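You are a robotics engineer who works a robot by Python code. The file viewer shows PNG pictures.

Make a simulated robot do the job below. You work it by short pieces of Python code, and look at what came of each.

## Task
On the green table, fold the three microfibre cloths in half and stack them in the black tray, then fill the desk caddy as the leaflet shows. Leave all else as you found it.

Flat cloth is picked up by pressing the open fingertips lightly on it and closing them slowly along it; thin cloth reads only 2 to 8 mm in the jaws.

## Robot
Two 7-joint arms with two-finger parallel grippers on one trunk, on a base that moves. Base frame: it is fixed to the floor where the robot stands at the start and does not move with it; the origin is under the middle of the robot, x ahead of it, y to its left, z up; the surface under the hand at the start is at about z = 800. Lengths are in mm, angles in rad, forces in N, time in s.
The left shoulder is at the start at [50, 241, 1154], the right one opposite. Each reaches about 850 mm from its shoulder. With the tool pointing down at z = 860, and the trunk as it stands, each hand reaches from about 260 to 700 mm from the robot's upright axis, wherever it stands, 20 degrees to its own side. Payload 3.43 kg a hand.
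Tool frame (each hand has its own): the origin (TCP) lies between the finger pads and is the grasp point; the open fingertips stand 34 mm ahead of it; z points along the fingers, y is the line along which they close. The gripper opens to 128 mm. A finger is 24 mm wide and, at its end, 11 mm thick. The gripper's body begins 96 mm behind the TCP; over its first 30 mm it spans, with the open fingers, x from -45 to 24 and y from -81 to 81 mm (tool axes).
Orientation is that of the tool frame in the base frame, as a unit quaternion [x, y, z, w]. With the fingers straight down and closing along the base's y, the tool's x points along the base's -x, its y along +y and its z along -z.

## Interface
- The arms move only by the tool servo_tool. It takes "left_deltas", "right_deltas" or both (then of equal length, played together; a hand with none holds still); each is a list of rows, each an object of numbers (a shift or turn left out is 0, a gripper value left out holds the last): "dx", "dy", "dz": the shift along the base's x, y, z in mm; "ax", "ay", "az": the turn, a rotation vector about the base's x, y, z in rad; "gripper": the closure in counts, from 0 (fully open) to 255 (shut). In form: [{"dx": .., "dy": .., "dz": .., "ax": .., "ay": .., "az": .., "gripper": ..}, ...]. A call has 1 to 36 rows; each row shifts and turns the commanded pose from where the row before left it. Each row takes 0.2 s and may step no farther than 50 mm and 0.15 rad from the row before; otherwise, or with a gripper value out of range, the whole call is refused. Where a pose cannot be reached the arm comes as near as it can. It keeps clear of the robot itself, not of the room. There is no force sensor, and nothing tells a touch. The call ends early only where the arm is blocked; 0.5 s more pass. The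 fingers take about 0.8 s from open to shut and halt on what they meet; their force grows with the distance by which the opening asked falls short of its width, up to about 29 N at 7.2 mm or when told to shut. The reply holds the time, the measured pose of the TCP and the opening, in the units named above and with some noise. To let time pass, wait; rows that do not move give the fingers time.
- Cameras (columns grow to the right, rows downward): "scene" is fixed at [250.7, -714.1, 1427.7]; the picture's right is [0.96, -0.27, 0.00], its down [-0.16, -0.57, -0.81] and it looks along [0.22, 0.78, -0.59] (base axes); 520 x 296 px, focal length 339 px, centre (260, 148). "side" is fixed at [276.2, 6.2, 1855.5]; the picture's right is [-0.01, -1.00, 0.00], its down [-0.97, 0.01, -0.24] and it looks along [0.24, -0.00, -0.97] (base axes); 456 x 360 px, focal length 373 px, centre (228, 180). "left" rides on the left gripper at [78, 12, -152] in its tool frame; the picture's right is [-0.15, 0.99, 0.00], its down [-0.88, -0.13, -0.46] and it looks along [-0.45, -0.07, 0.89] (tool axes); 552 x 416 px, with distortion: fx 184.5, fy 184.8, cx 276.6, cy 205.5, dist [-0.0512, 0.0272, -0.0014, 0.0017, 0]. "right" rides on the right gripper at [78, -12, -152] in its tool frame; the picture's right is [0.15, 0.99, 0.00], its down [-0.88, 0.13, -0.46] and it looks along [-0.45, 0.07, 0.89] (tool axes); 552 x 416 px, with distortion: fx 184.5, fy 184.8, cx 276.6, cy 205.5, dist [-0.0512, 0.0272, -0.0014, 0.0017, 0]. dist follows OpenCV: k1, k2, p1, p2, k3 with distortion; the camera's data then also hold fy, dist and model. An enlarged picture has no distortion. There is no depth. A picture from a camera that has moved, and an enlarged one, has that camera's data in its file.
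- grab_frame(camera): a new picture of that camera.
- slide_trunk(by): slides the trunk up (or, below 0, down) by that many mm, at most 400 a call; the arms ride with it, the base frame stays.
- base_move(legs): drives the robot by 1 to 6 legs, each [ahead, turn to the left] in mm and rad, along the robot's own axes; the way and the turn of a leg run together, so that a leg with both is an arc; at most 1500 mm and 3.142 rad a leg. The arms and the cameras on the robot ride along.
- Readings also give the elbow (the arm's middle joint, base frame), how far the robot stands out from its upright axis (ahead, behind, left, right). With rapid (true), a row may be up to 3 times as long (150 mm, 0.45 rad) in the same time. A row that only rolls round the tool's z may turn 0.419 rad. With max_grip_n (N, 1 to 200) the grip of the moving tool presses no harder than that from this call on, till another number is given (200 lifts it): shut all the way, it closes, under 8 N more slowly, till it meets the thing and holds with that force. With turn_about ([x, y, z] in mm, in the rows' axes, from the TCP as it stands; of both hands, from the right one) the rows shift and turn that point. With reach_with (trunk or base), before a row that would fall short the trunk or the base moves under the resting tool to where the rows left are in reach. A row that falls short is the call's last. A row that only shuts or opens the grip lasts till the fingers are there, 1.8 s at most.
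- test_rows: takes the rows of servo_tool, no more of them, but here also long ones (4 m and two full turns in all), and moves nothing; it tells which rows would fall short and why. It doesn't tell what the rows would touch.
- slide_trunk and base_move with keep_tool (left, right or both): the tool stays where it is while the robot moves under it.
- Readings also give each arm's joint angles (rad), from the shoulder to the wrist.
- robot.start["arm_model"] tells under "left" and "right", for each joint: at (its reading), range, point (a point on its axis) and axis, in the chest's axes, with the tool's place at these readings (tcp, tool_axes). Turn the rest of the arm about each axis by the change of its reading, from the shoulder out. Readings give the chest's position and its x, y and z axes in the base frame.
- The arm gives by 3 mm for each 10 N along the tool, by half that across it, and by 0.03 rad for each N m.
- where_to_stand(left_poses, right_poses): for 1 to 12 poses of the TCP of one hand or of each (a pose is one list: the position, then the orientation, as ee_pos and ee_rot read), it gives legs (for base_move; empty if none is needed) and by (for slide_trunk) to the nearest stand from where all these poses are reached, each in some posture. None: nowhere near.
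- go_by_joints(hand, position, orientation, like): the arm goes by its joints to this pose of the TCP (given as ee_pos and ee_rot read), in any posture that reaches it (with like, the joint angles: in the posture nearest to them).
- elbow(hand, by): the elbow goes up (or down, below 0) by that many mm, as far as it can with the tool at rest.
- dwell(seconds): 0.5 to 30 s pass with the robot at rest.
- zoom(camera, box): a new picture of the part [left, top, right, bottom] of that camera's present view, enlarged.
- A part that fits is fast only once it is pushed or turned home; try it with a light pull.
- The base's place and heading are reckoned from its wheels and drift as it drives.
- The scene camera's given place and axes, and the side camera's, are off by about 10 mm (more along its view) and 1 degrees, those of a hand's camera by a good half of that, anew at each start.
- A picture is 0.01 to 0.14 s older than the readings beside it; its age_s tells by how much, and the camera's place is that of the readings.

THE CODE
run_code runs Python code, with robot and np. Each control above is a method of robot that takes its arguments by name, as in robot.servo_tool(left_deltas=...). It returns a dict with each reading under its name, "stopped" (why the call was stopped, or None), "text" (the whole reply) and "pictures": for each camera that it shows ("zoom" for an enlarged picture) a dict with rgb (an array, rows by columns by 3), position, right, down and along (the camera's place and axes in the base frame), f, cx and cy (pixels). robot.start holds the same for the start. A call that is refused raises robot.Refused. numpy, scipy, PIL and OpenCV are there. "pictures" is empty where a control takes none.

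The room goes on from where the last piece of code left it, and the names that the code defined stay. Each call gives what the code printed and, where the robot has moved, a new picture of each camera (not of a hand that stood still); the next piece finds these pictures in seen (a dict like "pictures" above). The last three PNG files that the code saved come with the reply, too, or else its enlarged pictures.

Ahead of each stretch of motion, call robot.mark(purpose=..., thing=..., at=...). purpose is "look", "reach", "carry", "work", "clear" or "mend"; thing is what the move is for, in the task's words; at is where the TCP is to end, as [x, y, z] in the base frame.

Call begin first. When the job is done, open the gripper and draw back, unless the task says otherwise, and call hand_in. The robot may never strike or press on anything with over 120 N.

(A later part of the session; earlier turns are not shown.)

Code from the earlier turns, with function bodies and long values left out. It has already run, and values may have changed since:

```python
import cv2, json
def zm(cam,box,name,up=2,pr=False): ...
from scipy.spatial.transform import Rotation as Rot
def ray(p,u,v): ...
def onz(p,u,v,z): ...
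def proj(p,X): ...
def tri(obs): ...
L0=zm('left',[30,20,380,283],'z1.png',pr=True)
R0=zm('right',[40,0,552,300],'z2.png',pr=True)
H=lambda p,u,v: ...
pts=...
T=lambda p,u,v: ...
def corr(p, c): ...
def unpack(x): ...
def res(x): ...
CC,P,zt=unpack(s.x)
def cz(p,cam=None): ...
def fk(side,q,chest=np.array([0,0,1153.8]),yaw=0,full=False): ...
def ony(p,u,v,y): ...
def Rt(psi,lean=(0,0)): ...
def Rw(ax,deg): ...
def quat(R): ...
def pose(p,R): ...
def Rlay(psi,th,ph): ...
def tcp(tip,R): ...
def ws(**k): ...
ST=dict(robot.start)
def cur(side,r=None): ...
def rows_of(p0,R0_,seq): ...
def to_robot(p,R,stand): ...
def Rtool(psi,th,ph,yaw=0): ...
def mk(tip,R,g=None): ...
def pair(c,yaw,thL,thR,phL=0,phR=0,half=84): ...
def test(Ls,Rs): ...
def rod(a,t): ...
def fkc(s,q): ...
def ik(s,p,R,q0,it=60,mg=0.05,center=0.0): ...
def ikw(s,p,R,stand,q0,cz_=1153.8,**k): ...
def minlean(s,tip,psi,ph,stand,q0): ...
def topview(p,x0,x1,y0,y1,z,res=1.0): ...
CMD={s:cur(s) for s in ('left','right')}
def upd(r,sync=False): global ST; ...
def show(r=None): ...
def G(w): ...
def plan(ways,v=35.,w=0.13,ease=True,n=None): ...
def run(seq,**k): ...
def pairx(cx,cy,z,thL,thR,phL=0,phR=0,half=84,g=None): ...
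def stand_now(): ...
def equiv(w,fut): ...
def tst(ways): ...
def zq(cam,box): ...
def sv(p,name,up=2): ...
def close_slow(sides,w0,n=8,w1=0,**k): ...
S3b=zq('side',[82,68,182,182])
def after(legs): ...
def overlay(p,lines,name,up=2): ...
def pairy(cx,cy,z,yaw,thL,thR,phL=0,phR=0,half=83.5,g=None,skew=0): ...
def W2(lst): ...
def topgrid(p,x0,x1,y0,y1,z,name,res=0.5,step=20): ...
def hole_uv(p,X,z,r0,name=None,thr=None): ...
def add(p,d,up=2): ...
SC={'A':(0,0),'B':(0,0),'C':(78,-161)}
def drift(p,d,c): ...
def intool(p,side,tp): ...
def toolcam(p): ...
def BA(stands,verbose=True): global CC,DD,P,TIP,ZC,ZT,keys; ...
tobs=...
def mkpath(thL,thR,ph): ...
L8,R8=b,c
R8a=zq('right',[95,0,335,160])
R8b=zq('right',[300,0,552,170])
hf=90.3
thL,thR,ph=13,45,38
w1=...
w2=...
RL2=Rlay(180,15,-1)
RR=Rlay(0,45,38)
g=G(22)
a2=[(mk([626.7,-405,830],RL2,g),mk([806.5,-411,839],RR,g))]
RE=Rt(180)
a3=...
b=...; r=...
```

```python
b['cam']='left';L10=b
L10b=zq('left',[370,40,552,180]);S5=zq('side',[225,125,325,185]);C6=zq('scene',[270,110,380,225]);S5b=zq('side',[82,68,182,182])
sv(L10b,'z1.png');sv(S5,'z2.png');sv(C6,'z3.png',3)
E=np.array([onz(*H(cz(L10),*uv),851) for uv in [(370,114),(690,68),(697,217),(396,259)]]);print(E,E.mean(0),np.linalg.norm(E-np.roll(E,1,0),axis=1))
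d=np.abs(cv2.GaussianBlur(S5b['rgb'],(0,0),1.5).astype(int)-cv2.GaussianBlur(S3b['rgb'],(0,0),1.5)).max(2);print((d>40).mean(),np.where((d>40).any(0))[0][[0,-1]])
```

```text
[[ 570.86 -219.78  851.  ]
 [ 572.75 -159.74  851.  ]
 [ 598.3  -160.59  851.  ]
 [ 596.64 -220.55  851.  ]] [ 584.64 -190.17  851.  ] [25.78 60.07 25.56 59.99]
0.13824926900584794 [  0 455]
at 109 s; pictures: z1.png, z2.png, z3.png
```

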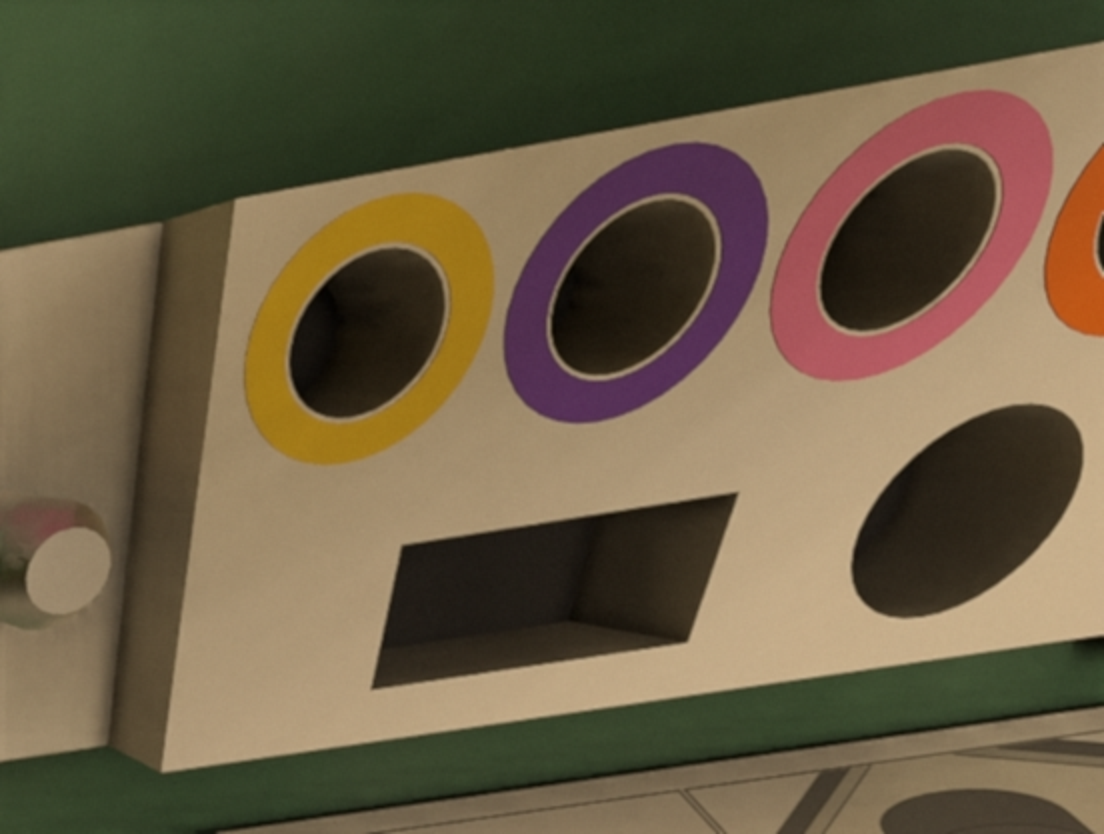

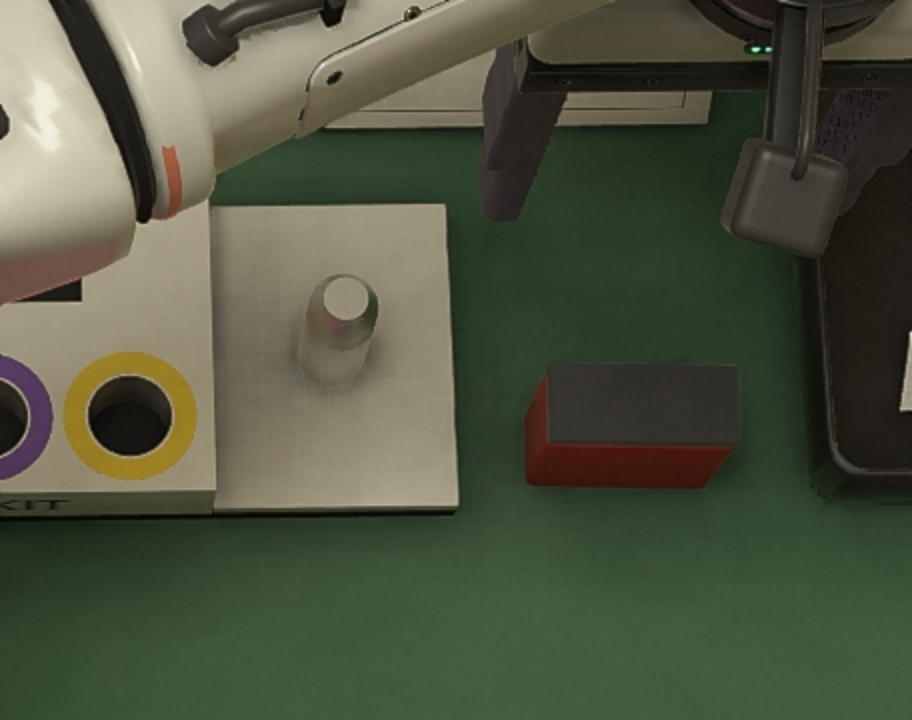

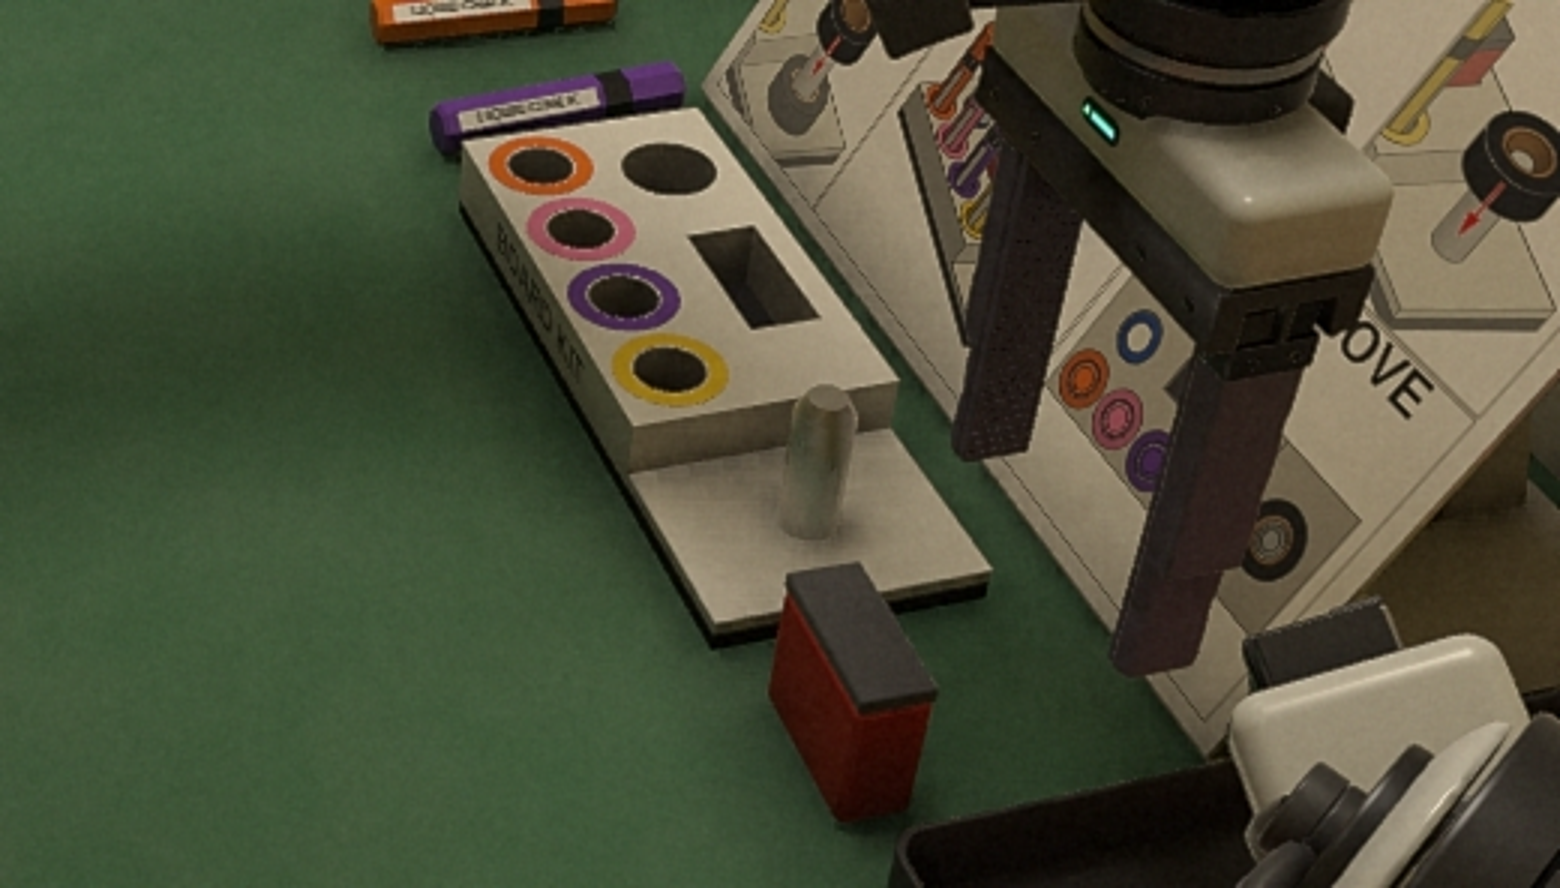

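```python
SC['D']=SC['E']=(78,-161)
for p in (L8,R8,R8a,R8b):p['stand']='D'
for p in (L10,L10b):p['stand']='E'
add(L8,dict(PNR=(84,197),PNL=(1026,48)));add(R8,dict(PFL=(132,170),PFR=(944,297),cNR=(722,147),bNR=(961,191)))
add(S5,dict(eFL=(548,364),eFR=(738,365.5),eNR=(740,445),eNL=(549,443),bFR=(446,204),bNR=(459,505),peg=(346,297),cNR=(215,489)))
add(C6,dict(eNL=(786,576),eFL=(860,563),eFR=(937,690),eNR=(861,706),cNR=(631,426),cFR=(899,381),cFL=(698,108),cNL=(462,143),sNL=(689,234),sFL=(752,227),sFR=(819,318),sNR=(753,328),peg=(828,398),bNR=(711,627),bFR=(991,569)),3)
add(L10,dict(eNR=(370,114),eNL=(690,68),eFL=(697,217),eFR=(396,259),bNR=(770,8),bFR=(790,471),peg=(1066,264),LBR=(472,611)))
add(L10b,dict(cNR=(236,198),cFR=(163,772),sNR=(402,546),sNL=(738,492),sFL=(689,641),sFR=(371,689),peg=(68,570)))
for p,ks in [(L10b,['hY','hV','hP','hB']),(R8a,['hO','hP','hV','hY'])]:
    for k in ks:
        o=hole_uv(cz(p),P[k],834.2,14 if k!='hB' else 19);print(k,o[1],np.array(o[2]));pts[k].append((p,*o[0]))
tobs+=[(toolcam(L10),322/2,508/2,'tip',-1,90.2),(toolcam(L10),797/2,436/2,'tip',1,90.2)]
# the start pictures were coarse: weigh them less by dropping the hand cameras' ones for caddy points
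for k in pts:
    if k[0] not in 'YPW': pts[k]=[o for o in pts[k] if not (o[0] is R0 or o[0] is L0)]
BA(['B','C','D','E'])
def told(X,s='E'):
    d=DD[s];c=np.array([*SC[s],0.]);return rod([0,0,1],-d[2])@(np.array(X)-c-[d[0],d[1],0])+c
print({k:told(P[k]).round(1).tolist() for k in ['eNL','eNR','eFL','eFR','sNL','sNR','sFL','sFR','hB','hO','hP','hV','hY','peg']})
```

```text
hY [588.42 -29.28 834.2 ] [25.98 26.19]
hV [588.52  16.81 834.2 ] [25.93 26.23]
hP [588.62  62.93 834.2 ] [26.05 26.31]
hB [638.66  93.64 834.2 ] [37.15 37.65]
hO [587.43 111.49 834.2 ] [25.98 26.1 ]
hP [587.7   65.56 834.2 ] [25.99 26.16]
hV [588.01  19.61 834.2 ] [26.04 26.1 ]
hY [588.28 -26.37 834.2 ] [26.13 26.2 ]
 big YNL left A [ 0.44 -2.93]
 big YNR left A [-0.08 -1.9 ]
 big YNR right A [ 2.1  -0.76]
 big YFL left A [ 1.55 -2.15]
 big PNL right A [ 1.88 -0.33]
 big PNL left D [-0.25  2.54]
 big PNR left D [-0.05  2.52]
 big PFR right A [ 1.48 -0.31]
 big WFR left C [-0.    1.83]
 big bNR right B [-2.12 -0.26]
 big bNR right C [-2.53  0.92]
 big bNR scene None [ 1.35 -0.61]
 tool right tip 56 [0.76 0.53]
 tool right tip 56 [0.96 0.03]
 tool left tip 56 [-1.83 -0.2 ]
 tool left tip 56 [-1.62 -0.23]
 tool right s1 0 [-7.09  2.2 ]
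 tool right s1 0 [-2.4   3.56]
 tool left s1 0 [1.07 7.06]
 tool left s1 0 [2.97 7.22]
 tool right tip 128 [0.93 0.03]
 tool right tip 128 [-0.11 -0.14]
 tool left tip 128 [-1.61  0.08]
 tool left tip 128 [-0.71 -0.13]
 tool right tip 45.6 [0.41 0.63]
 tool right tip 45.6 [ 1.55 -0.86]
 tool left tip 46.3 [-1.09 -0.12]
 tool left tip 46.3 [-1.39  0.74]
 tool left tip 90.2 [-3.69  0.95]
 tool left tip 90.2 [-2.44  0.47]
rms 1.2404246083664665 800.1817381611426 834.0019980201239 [11.94  0.81 33.51] [ 15.96  33.2  -98.36]
left [-4.81  6.34  6.16] [ 0.01 -0.23  0.59]
right [-2.01 -4.87 -1.41] [-0.94  0.04  0.1 ]
side [ -2.68  -1.57 -20.07] [ 0.3  -0.06 -0.35]
scene [-2.51 -0.04 -2.06] [-0.53 -0.26 -0.89]
B [-3.03  1.56] -0.17691783392907864
C [ 0.85 -0.91] 0.3464011645803526
D [ 0.56 -0.72] 0.05650424292433382
E [ 1.32 -1.44] 0.45567616542404926
A [0. 0.] 0.0
YNL [272.4 413.6 800.2]; YNR [268.9 154.1 800. ]; YFL [534.4 408.1 800.3]; YFR [531.7 148.7 800.2]; PNL [273.3 119.3 800.2]; PNR [ 270.6 -140.9  800.2]; PFR [ 532.9 -146.5  800. ]; WNL [ 274.  -175.6  800.2]; WNR [ 271.6 -435.8  800.1]; WFL [ 536.8 -181.3  800.9]; WFR [ 534.5 -441.1  800.2]; LTL [ 849.6  198.3 1061. ]; LTR [ 852.  -221.7 1062.1]; LBL [697.7 197.1 802.3]; LBR [ 697.7 -222.4  807.8]; cFR [667.6 -53.5 834. ]; cNR [563.7 -53.5 834. ]; cFL [666.6 136.8 834. ]; bFR [ 667.7 -133.4  811.8]; bNR [ 564.3 -134.1  810.8]; hY [588.6 -26.8 834. ]; hV [588.4  19.3 833.9]; hP [588.1  65.3 834. ]; hO [587.8 111.3 834. ]; hB [638.   96.5 833.9]; peg [616.  -93.7 867.8]; PFL [535.3 113.6 800. ]; cNL [562.6 136.1 833.9]; sFL [655.4  51.  834. ]; sNL [626.9  50.8 834. ]; sFR [655.4 -11.9 834.1]; sNR [627.5 -11.9 834.1]; eFL [ 599.1 -158.2  852.6]; eFR [ 597.6 -217.8  853.7]; eNR [ 572.1 -217.2  852.6]; eNL [ 573.6 -157.5  852.1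]
{'eNL': [572.3, -160.0, 852.1], 'eNR': [570.3, -219.7, 852.6], 'eFL': [597.8, -160.9, 852.6], 'eFR': [595.8, -220.4, 853.7], 'sNL': [627.2, 47.9, 834.0], 'sNR': [627.4, -14.8, 834.1], 'sFL': [655.7, 47.9, 834.0], 'sFR': [655.3, -15.0, 834.1], 'hB': [638.7, 93.5, 833.9], 'hO': [588.7, 108.7, 834.0], 'hP': [588.6, 62.7, 834.0], 'hV': [588.5, 16.6, 833.9], 'hY': [588.3, -29.4, 834.0], 'peg': [615.2, -96.5, 867.8]}
at 109 s; pictures: none, as the robot has not moved
```

```python
def go(ways,side='left',v=30,w=0.13,n=None,check=True,**k):
    if check:
        r=robot.test_rows(**{side+'_deltas':rows_of(*CMD[side],ways)})
        if 'every row' not in r['text']:
            print(r['text']);raise RuntimeError('not in reach')
    r=run(plan({side:ways},v=v,w=w,n=n),**k)
    if r['stopped'] or 'short' in r['text']: raise RuntimeError('stopped')
    return r
def grip(w,side='left',**k):
    return run({side:[(CMD[side][0],CMD[side][1],G(w))]},**k)
def sl():
    p,R=cur('left');print('t',ST['time_s'],'tip',p+34*R[:,2],'err',p-CMD['left'][0],'rot',np.degrees(Rot.from_matrix(R@CMD['left'][1].T).as_rotvec()),'w',ST['left_width'],'q',np.array(ST['left_joint angles']),'elb',ST['left_elbow'])
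RE=Rt(178.1)
robot.mark(purpose='reach',thing='eraser',at=[584.1,-190.2,869])
go([mk([590,-191,872],RE,G(80)),mk([584.1,-190.2,856],RE,G(80)),mk([584.1,-190.2,835],RE,G(80))],v=20);sl()
grip(0,max_grip_n=18);sl();gripE=cur('left')
if 55<ST['left_width']<62:
    robot.mark(purpose='carry',thing='eraser',at=[641.4,16.5,875])
    RS=Rt(180)
    go([mk([584,-190,880],RE),mk([590,-160,922],RE),mk([625,-50,925],RS),mk([641.4,16.5,902],RS),mk([641.4,16.5,884],RS)],v=28);sl()
    b=zm('left',[205,140,365,260],'z1.png');a=zm('scene',[280,115,350,175],'z2.png');c=zm('side',[190,115,260,170],'z3.png')
```

```text
t 110.5 tip [ 584.   -190.63  834.1 ] err [-0.1 -0.5 -0.9] rot [ 0.11 -0.   -0.05] w 80.2 q [ 1.54  0.5  -1.67  1.57  1.54 -1.46  1.34] elb [506.0, 97.0, 1140.0]
t 111.9 tip [ 584.1  -190.73  834.4 ] err [ 0.  -0.6 -0.6] rot [ 0.11 -0.   -0.05] w 59.4 q [ 1.54  0.5  -1.67  1.57  1.54 -1.46  1.34] elb [506.0, 97.0, 1140.0]
t 115.0 tip [641.33  16.2  884.  ] err [ 0.  -0.3  0. ] rot [ 0.    0.11 -0.34] w 59.4 q [ 1.62  1.02 -1.62  1.64  1.6  -1.56  0.92] elb [445.0, 243.0, 1158.0]
at 115 s; pictures: scene, left, side, z1.png, z2.png, z3.png
```

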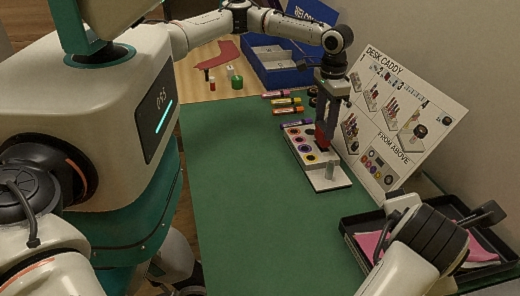

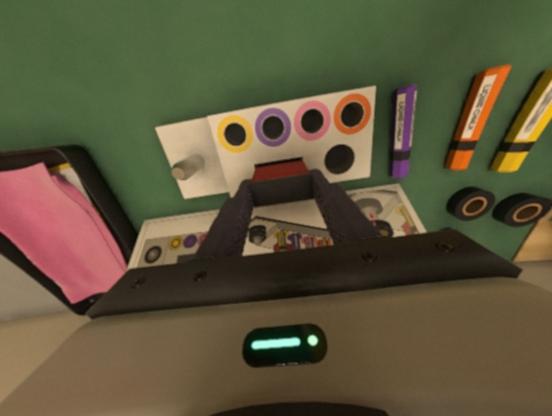

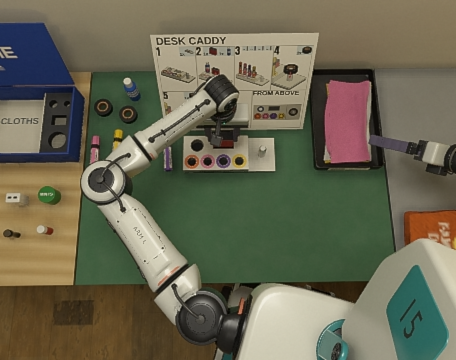

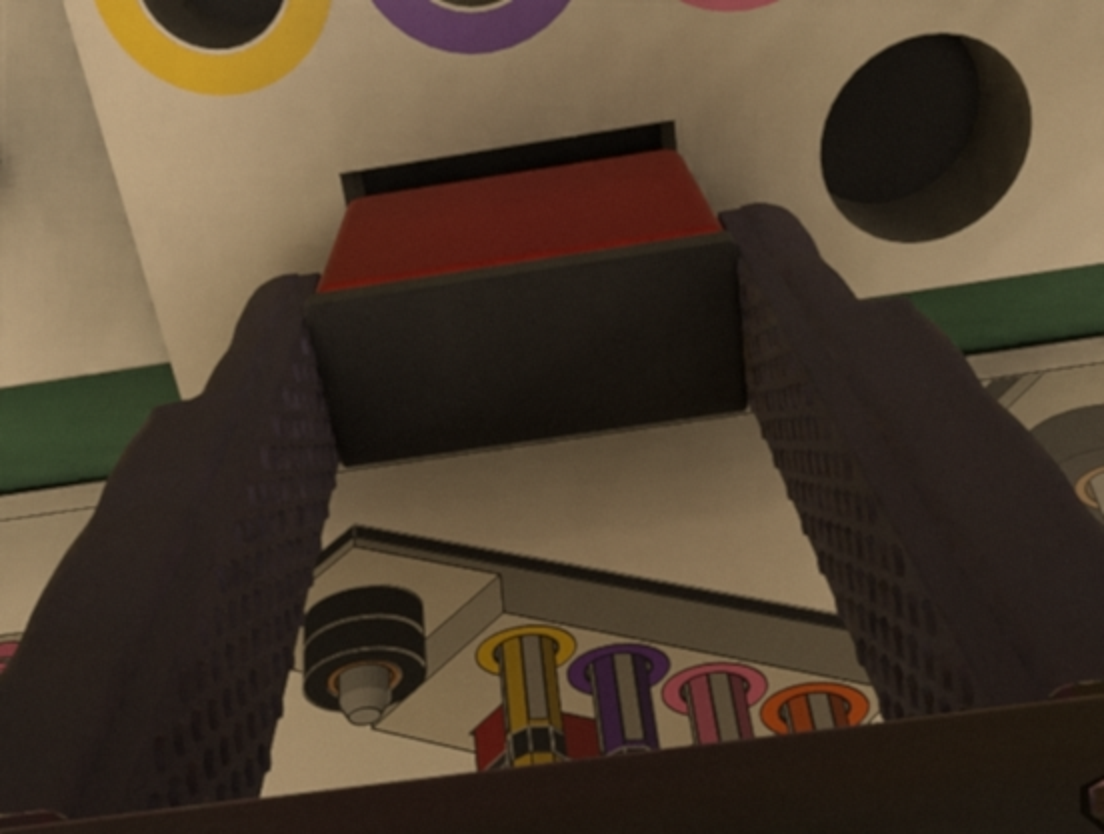

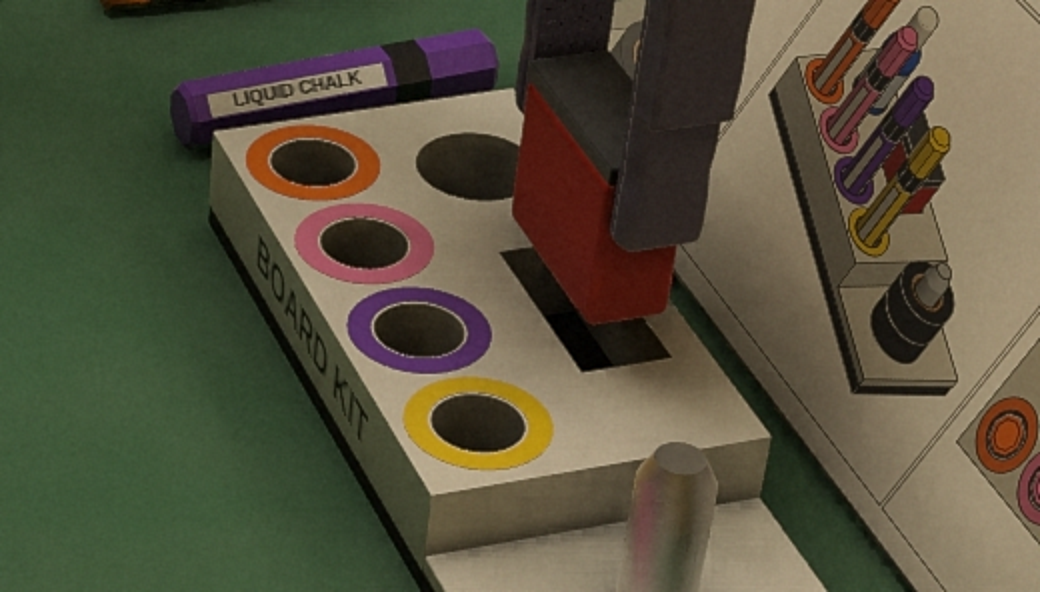

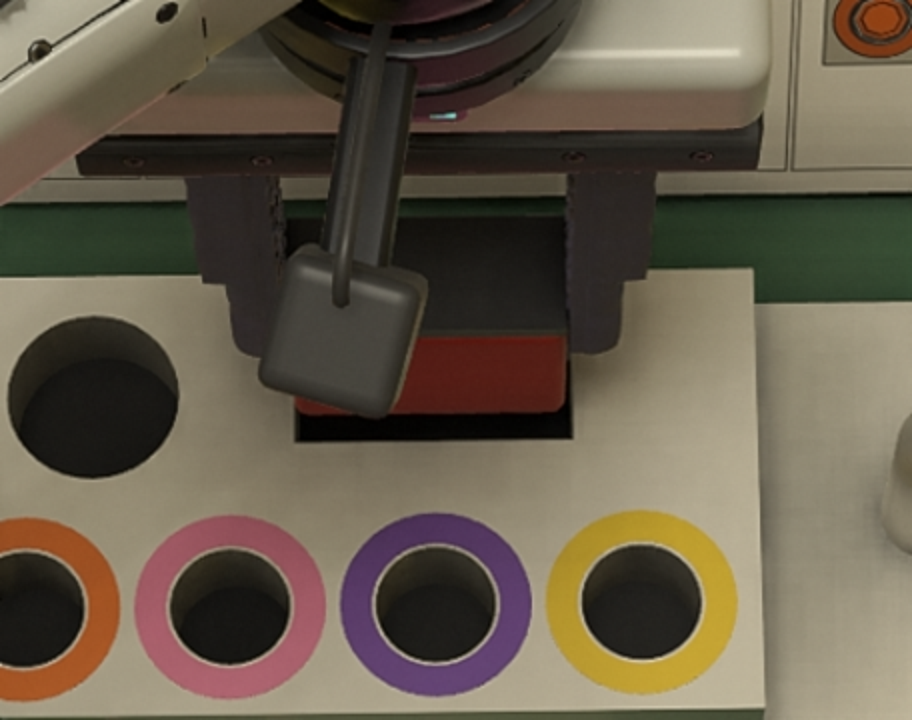

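```python
b['cam']='left';a['cam']='scene';c['cam']='side'
q=cz(b)
print('slot',onz(*H(q,341,174),834),onz(*H(q,675,121),834))
print('er bottom',onz(*H(q,349,201),850.5),onz(*H(q,679,151),850.5))
print('er top far',onz(*H(q,343,466),902),onz(*H(q,745,408),902))
q=cz(a);print('scene slot',onz(*H(q,583,371),834),onz(*H(q,672,356),834),'er',onz(*H(q,590,325),849.6),onz(*H(q,670,312),849.6))
q=cz(c);print('side slot',onz(*H(q,295,441),834),onz(*H(q,573,438),834),'er',onz(*H(q,297,414),849.6),onz(*H(q,565,411),849.6))
L11=zq('left',[195,70,390,216]);L11['stand']='E';L11b=zq('left',[380,50,552,245]);L11b['stand']='E'
for k in ['hY','hV','hP','hO','hB']:
    o=hole_uv(cz(L11),told(P[k]),834,14 if k!='hB' else 19);print(k,o[1],np.array(o[2]),told(P[k]));pts[k].append((L11,*o[0]))
```

```text
slot [626.68 -15.01 834.  ] [626.96  47.8  834.  ]
er bottom [627.72 -12.   850.5 ] [628.3   46.21 850.5 ]
er top far [653.62 -13.22 902.  ] [653.75  46.57 902.  ]
scene slot [627.88 -11.57 834.  ] [656.32 -11.36 834.  ] er [628.73 -10.1  849.6 ] [654.03 -10.02 849.6 ]
side slot [627.12  50.92 834.  ] [627.38 -11.82 834.  ] er [628.14  49.86 849.6 ] [628.41  -9.8  849.6 ]
hY [587.82 -29.73 834.  ] [26.07 26.14] [588.34 -29.42 834.03]
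hV [587.93  16.3  834.  ] [25.92 26.06] [588.47  16.64 833.95]
hP [588.07  62.33 834.  ] [26.04 26.11] [588.6   62.66 833.97]
hO [588.2  108.41 834.  ] [26.05 26.08] [588.67 108.7  834.  ]
hB [638.15  93.21 834.  ] [37.88 37.97] [638.67  93.52 833.94]
at 115 s; pictures: 258_zoom.png, 259_zoom.png
```

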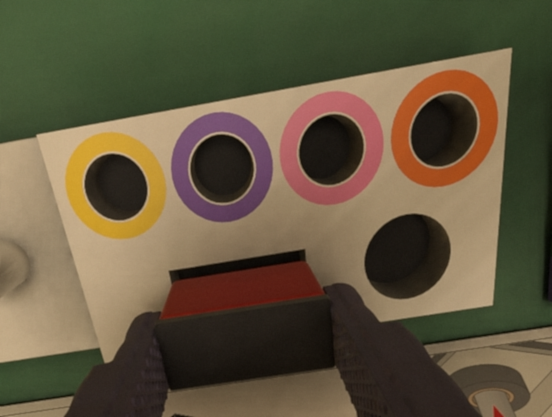

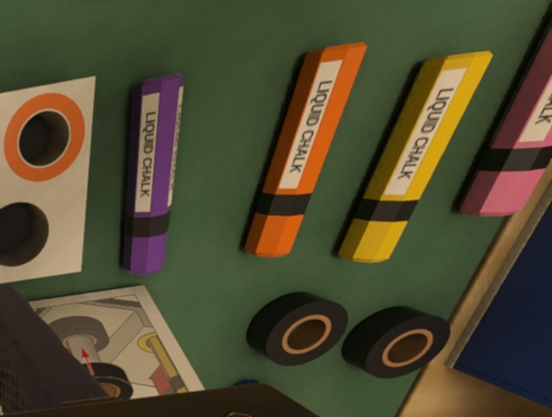

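```python
o,d=ray(*H(cz(L10b),573,621));X=onz(*H(cz(L10b),689,641),834);t_=((X-o)[:2]@d[:2])/(d[:2]@d[:2]);zf=(o+t_*d);print('floor',zf,X)
robot.mark(purpose='carry',thing='eraser',at=[641.6,16.3,875])
go([mk([641.6,16.3,866],RS),mk([641.6,16.3,834.4+zf[2]-800+0.3],RS)],v=9);sl()
a=zm('scene',[280,115,350,175],'z2.png');b=zm('left',[205,140,365,260],'z1.png')
```

```text
floor [655.89  48.05 807.28] [655.74  48.1  834.  ]
t 116.7 tip [641.53  15.77 842.  ] err [ 0.   -0.6   0.02] rot [ 0.11  0.11 -0.34] w 59.4 q [ 1.54  1.01 -1.64  1.63  1.55 -1.47  0.92] elb [446.0, 241.0, 1143.0]
at 117 s; pictures: scene, left, side, z2.png, z1.png
```

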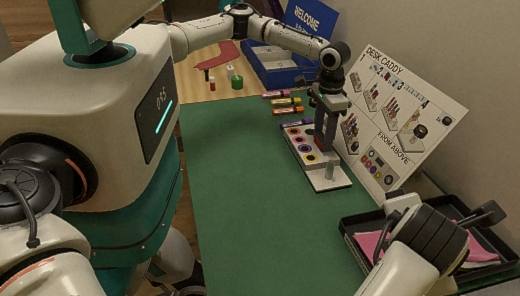

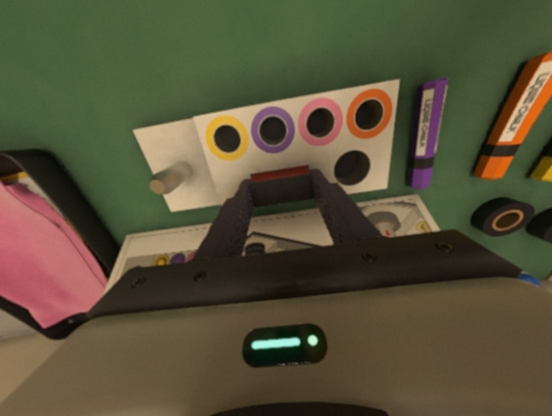

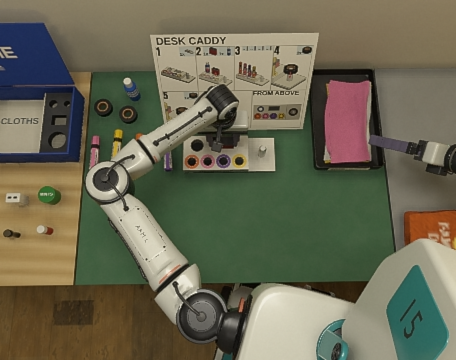

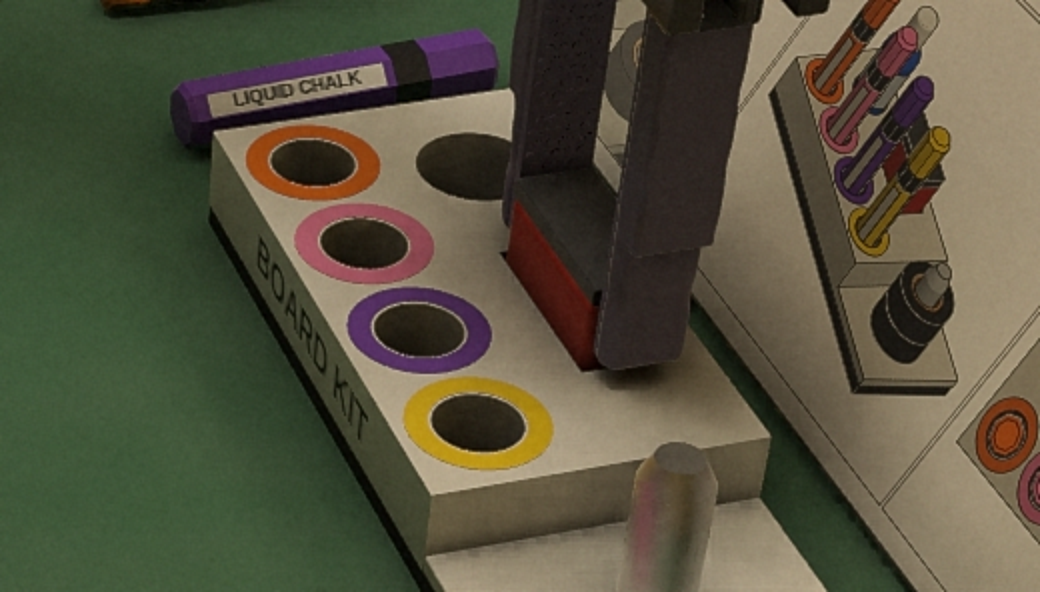

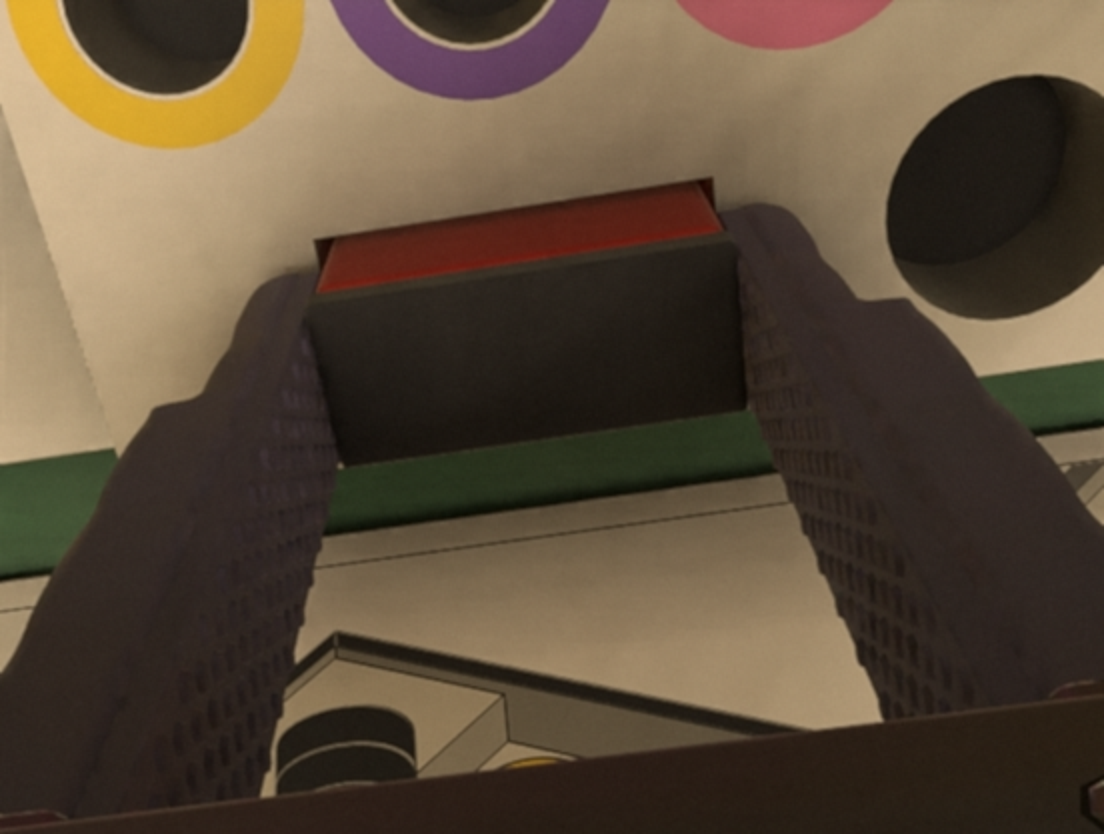

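```python
S6=zq('side',[86,68,162,128]);sv(S6,'z1.png');C7=zq('scene',[258,68,346,122]);sv(C7,'z2.png')
```

```text
at 117 s; pictures: z1.png, z2.png
```

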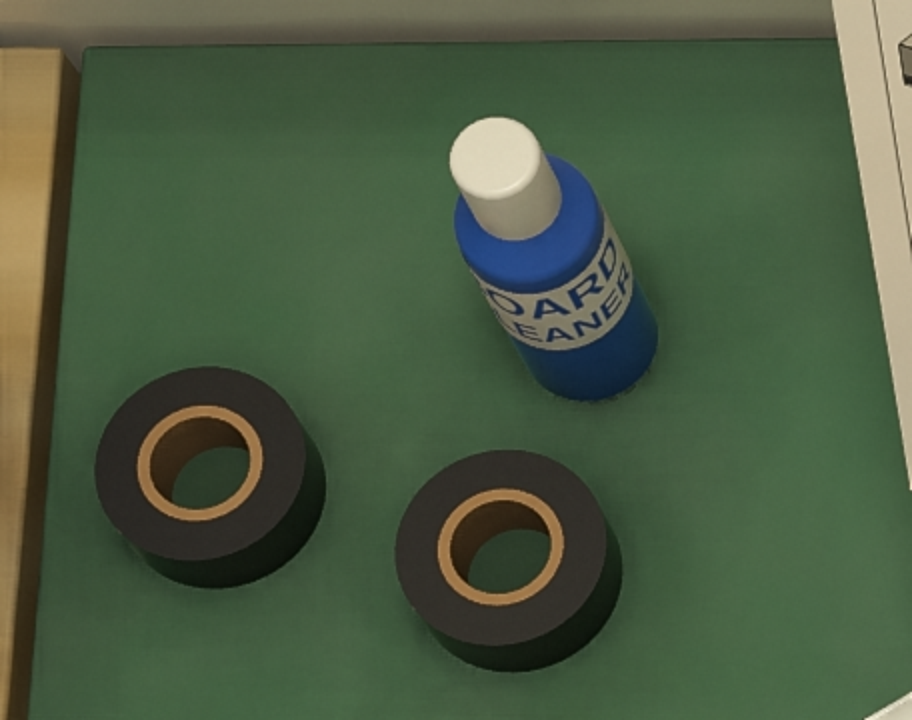

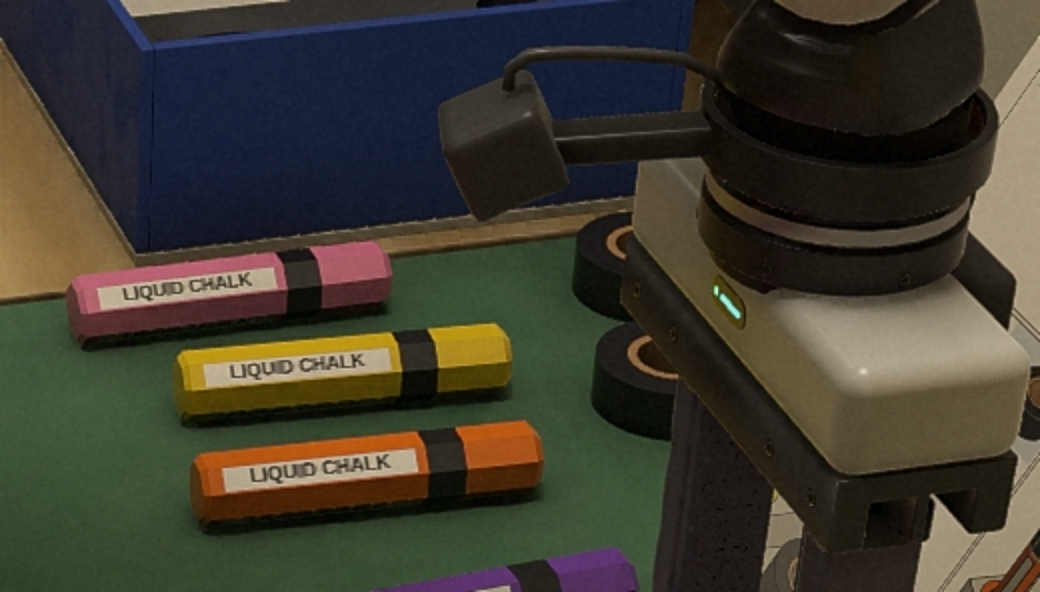

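```python
def circ(c,r,n=48): 
    a=np.linspace(0,2*np.pi,n+1);return np.array(c)+np.stack([r*np.cos(a),r*np.sin(a),0*a],1)
def fitcirc(p,uvs,z,up=2):
    X=np.array([onz(p,u/up,v/up,z)[:2] for u,v in uvs]);A=np.c_[2*X,np.ones(len(X))];s=np.linalg.lstsq(A,(X**2).sum(1),rcond=None)[0]
    return s[:2],np.sqrt(s[2]+s[0]**2+s[1]**2)
s6=cz(S6)
print('base',fitcirc(s6,[(540,381),(565,396),(595,400),(630,389),(652,362),(658,338)],801))
for z in (890,895,900): print('cap',z,fitcirc(s6,[(450,160),(495,117),(541,158),(495,199),(463,130),(528,187)],z))
for z in (865,870,875): print('shoulder',z,fitcirc(s6,[(455,220),(470,265),(525,289),(590,258),(603,215),(575,165)],z))
for z in (818,820):
  print('tape A',z,fitcirc(s6,[(137,465),(203,405),(263,462),(197,521)],z),fitcirc(s6,[(95,470),(205,366),(305,460),(195,560)],z))
  print('tape B',z,fitcirc(s6,[(438,550),(503,488),(564,545),(498,606)],z),fitcirc(s6,[(395,555),(505,449),(607,545),(498,644)],z))
print('tape bottoms',fitcirc(s6,[(145,560),(215,587),(290,560),(326,490)],800),fitcirc(s6,[(440,640),(515,671),(590,640),(622,570)],800))
for z in (819,):print('left cam',fitcirc(cz(L11b),[(283,343),(310,314),(331,322),(305,352)],z,1),fitcirc(cz(L11b),[(382,358),(412,329),(434,336),(404,367)],z,1))
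for th in (12,16,20,24):
    R_=Rlay(180,th,0);print(th);r=tst({'left':[mk([641,16,890],RS),mk([690,200,960],Rlay(180,th/2,0)),mk([790,295,920],R_),mk([819,296,852],R_)]})
```

```text
base (array([813.41, 295.79]), np.float64(17.246216014614756))
cap 890 (array([817.17, 298.03]), np.float64(11.1367544476109))
cap 895 (array([814.41, 296.56]), np.float64(11.08024416855209))
cap 900 (array([811.65, 295.09]), np.float64(11.023733889509312))
shoulder 865 (array([813.64, 296.  ]), np.float64(18.44986963651201))
shoulder 870 (array([810.96, 294.58]), np.float64(18.358567477197766))
shoulder 875 (array([808.29, 293.16]), np.float64(18.26726531786734))
tape A 818 (array([771.31, 389.87]), np.float64(16.10277315507302)) (array([771.41, 389.86]), np.float64(26.87262452362736))
tape B 818 (array([747.56, 311.47]), np.float64(16.121298017853913)) (array([747.79, 311.47]), np.float64(26.890568340867798))
tape A 820 (array([770.37, 389.15]), np.float64(16.072315115107994)) (array([770.47, 389.14]), np.float64(26.821795547538475))
tape B 820 (array([746.67, 310.9 ]), np.float64(16.09080493849972)) (array([746.89, 310.9 ]), np.float64(26.839705424434552))
tape bottoms (array([771.57, 389.72]), np.float64(26.71740426924233)) (array([747.63, 311.37]), np.float64(26.426989039179343))
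left cam (array([748.03, 305.33]), np.float64(16.134526430241614)) (array([773.34, 383.22]), np.float64(17.013461821497092))
12
left hand would fall short: row 4 (row 4: the arm is stretched; short by 9.0 mm and 0.0 rad; no clear posture reaches the last pose from here; it does with the base 100.0 mm ahead and 0.0 to the left; it does with the tool turned by [0.175, -0.192, 0.035] rad about the base axes; with reach_with the robot looks for a place from which the rows are in reach)
16
every row is in reach
20
every row is in reach
24
every row is in reach
at 117 s; pictures: scene, side
```

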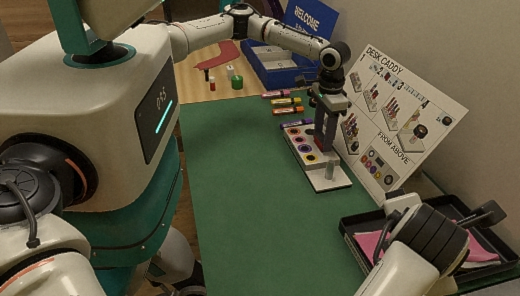

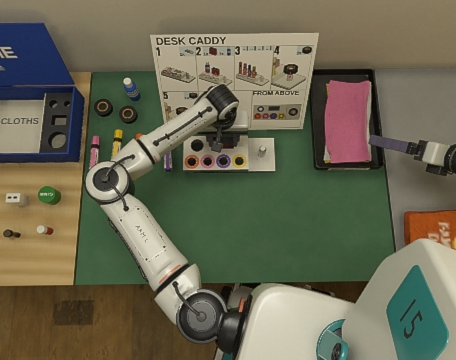

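```python
robot.mark(purpose='work',thing='eraser',at=[641.6,16.3,874.4])
go([mk([641.6,16.3,840.2],RS)],n=2);sl()
robot.mark(purpose='clear',thing='eraser',at=[641.6,16.3,910])
grip(76);sl()
RB=Rlay(180,20,0)
robot.mark(purpose='reach',thing='board cleaner bottle',at=tcp([821,291.6,842],RB).tolist())
go([mk([641.6,16.3,872],RS),mk([648,90,915],Rlay(180,4,0),G(70)),mk([690,240,930],Rlay(180,13,0),G(70)),mk([775,290,918],RB,G(66)),mk([797,291.6,905],RB,G(66))],v=32);sl()
b=zm('left',[215,130,345,228],'z1.png');a=zm('side',[180,120,260,180],'z2.png')
```

```text
t 117.3 tip [641.6   15.77 842.  ] err [ 0.  -0.6  1.8] rot [ 0.11 -0.   -0.34] w 59.4 q [ 1.54  1.01 -1.64  1.63  1.55 -1.47  0.92] elb [446.0, 240.9, 1142.0]
t 118.1 tip [641.5   15.67 839.7 ] err [-0.1 -0.7 -0.5] rot [ 0.11 -0.   -0.34] w 76.5 q [ 1.53  1.01 -1.65  1.63  1.54 -1.47  0.92] elb [446.0, 240.9, 1142.0]
t 121.6 tip [796.59 290.99 904.63] err [-0.37 -0.6  -0.35] rot [ 0.02  0.08 -0.11] w 66.4 q [ 1.6   1.21 -1.59  0.96  1.56 -1.23  0.05] elb [404.0, 286.9, 1155.0]
at 122 s; pictures: scene, left, side, z1.png, z2.png
```

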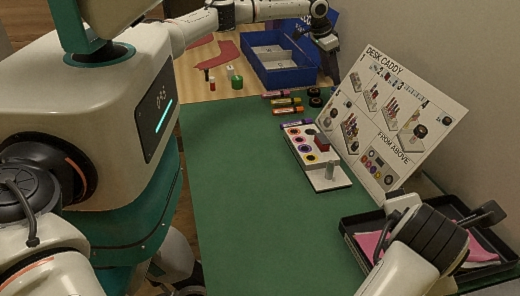

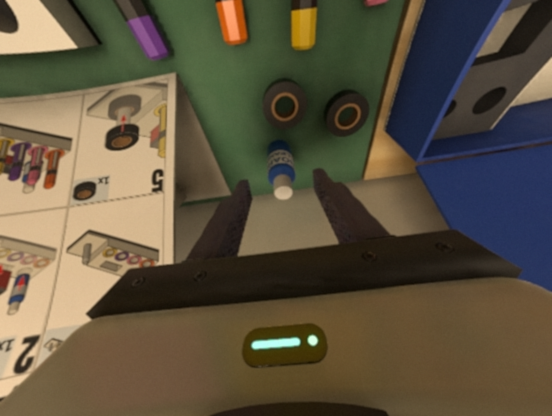

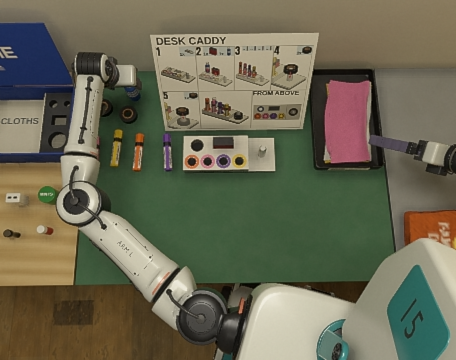

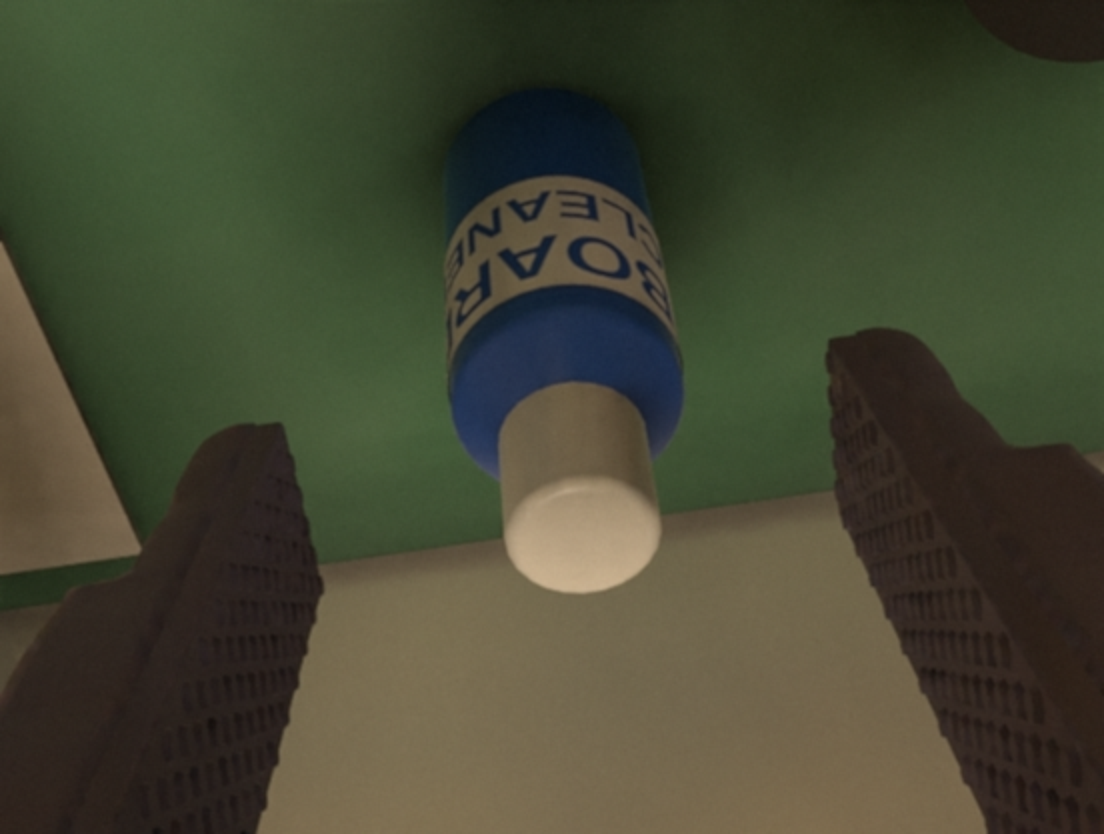

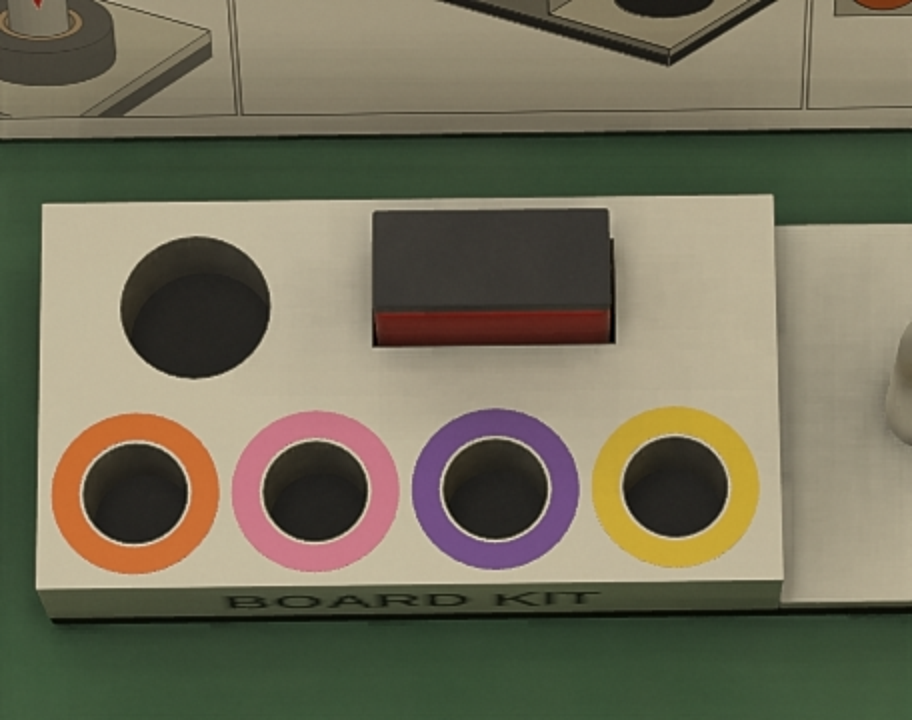

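```python
b['cam']='left';L12=b;q=cz(b)
for z in (895,897):print('cap',z,fitcirc(q,[(504,535),(582,592),(661,530),(580,478),(525,575),(640,572)],z))
print('base',fitcirc(q,[(450,150),(480,110),(545,89),(605,103),(635,140)],801))
L13=zq('left',[245,60,385,165]);sv(L13,'z1.png')
def ring_c(p,X,z,r0=16):
    m=r0+6;res=0.25
    im,xs,ys=topview(p,X[0]-m,X[0]+m,X[1]-m,X[1]+m,z,res)
    f=cv2.GaussianBlur(im.astype('f4'),(0,0),1.0);g=f[...,0]-0.6*f[...,2]
    msk=(g>0.5*(np.percentile(g,97)+np.percentile(g,30))).astype('u1')
    cnt=max(cv2.findContours(msk,cv2.RETR_EXTERNAL,cv2.CHAIN_APPROX_NONE)[0],key=len)
    (j,i),(a_,b_),_=cv2.fitEllipse(cv2.convexHull(cnt));return np.array([xs[0]-i*res,ys[0]-j*res]),(round(a_*res,1),round(b_*res,1))
print(ring_c(cz(L13),[750,307],818.3),ring_c(cz(L13),[774,385],818.3))
print('side',ring_c(cz(S6),[747.6,311.4],818.3),ring_c(cz(S6),[771.4,389.8],818.3))
```

```text
cap 895 (array([817.56, 292.28]), np.float64(10.973057683773389))
cap 897 (array([815.68, 292.35]), np.float64(10.834659163558419))
base (array([817.24, 292.77]), np.float64(18.109086373234824))
(array([750.62, 308.16]), (31.8, 31.9)) (array([775.02, 386.08]), (31.8, 32.0))
side (array([747.36, 311.48]), (32.1, 32.1)) (array([771.1 , 389.74]), (32.1, 32.1))
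at 122 s; pictures: z1.png
```

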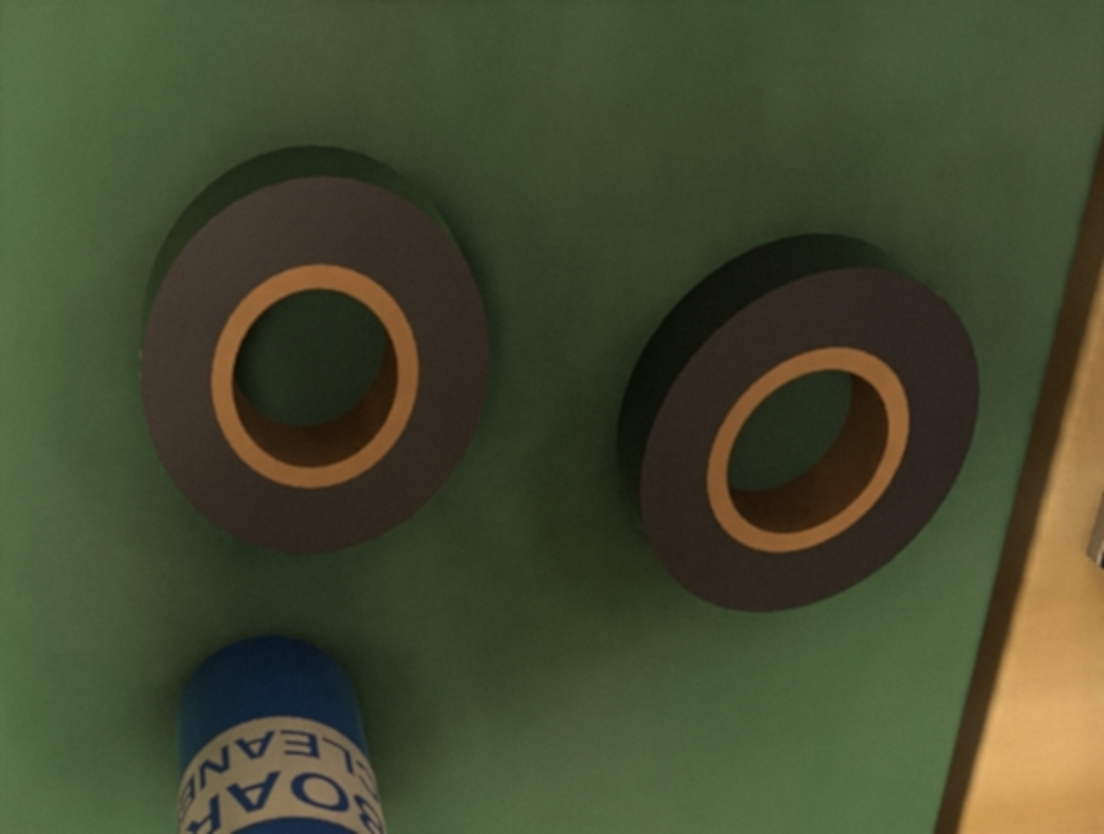

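```python
robot.mark(purpose='reach',thing='board cleaner bottle',at=tcp([821.6,292.4,842],RB).tolist())
go([mk([821.8,292.8,842.3],RB,G(56))],v=20);sl()
grip(0,max_grip_n=20);sl();gB=cur('left');tipB=gB[0]+34*gB[1][:,2]
if 31<ST['left_width']<38:
    off=tipB-np.array([816.6,tipB[1],800.2]);print(off)
    tg=np.array([638.4,93.3,844])+off
    robot.mark(purpose='carry',thing='board cleaner bottle',at=tcp(tg-[0,0,36],RB).tolist())
    go([mk([820,292.5,880],RB),mk([780,290,908],RB),mk([705,262,915],RB),mk([655,160,912],RB),mk(tg+[0,4,14],RB),mk(tg,RB)],v=28);sl()
    b=zm('left',[215,100,345,198],'z1.png');a=zm('scene',[275,100,345,160],'z2.png');c=zm('side',[170,115,240,170],'z3.png')
```

```text
t 123.1 tip [821.62 292.11 841.81] err [-0.07 -0.6  -0.45] rot [-0.07  0.19 -0.25] w 56.4 q [ 1.44  1.07 -1.57  0.71  1.64 -1.11 -0.07] elb [434.0, 255.0, 1130.0]
t 124.2 tip [821.62 292.01 842.01] err [-0.07 -0.7  -0.25] rot [-0.07  0.19 -0.25] w 34.6 q [ 1.44  1.07 -1.57  0.71  1.64 -1.11 -0.07] elb [434.0, 255.0, 1130.0]
[ 5.02  0.   41.81]
t 127.6 tip [643.09  92.48 885.43] err [-0.29 -0.8  -0.36] rot [ 0.04  0.08 -0.23] w 34.6 q [ 1.54  1.4  -1.58  2.03  1.26 -1.34  0.97] elb [356.0, 321.0, 1149.0]
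at 128 s; pictures: scene, left, side, z1.png, z2.png, z3.png
```

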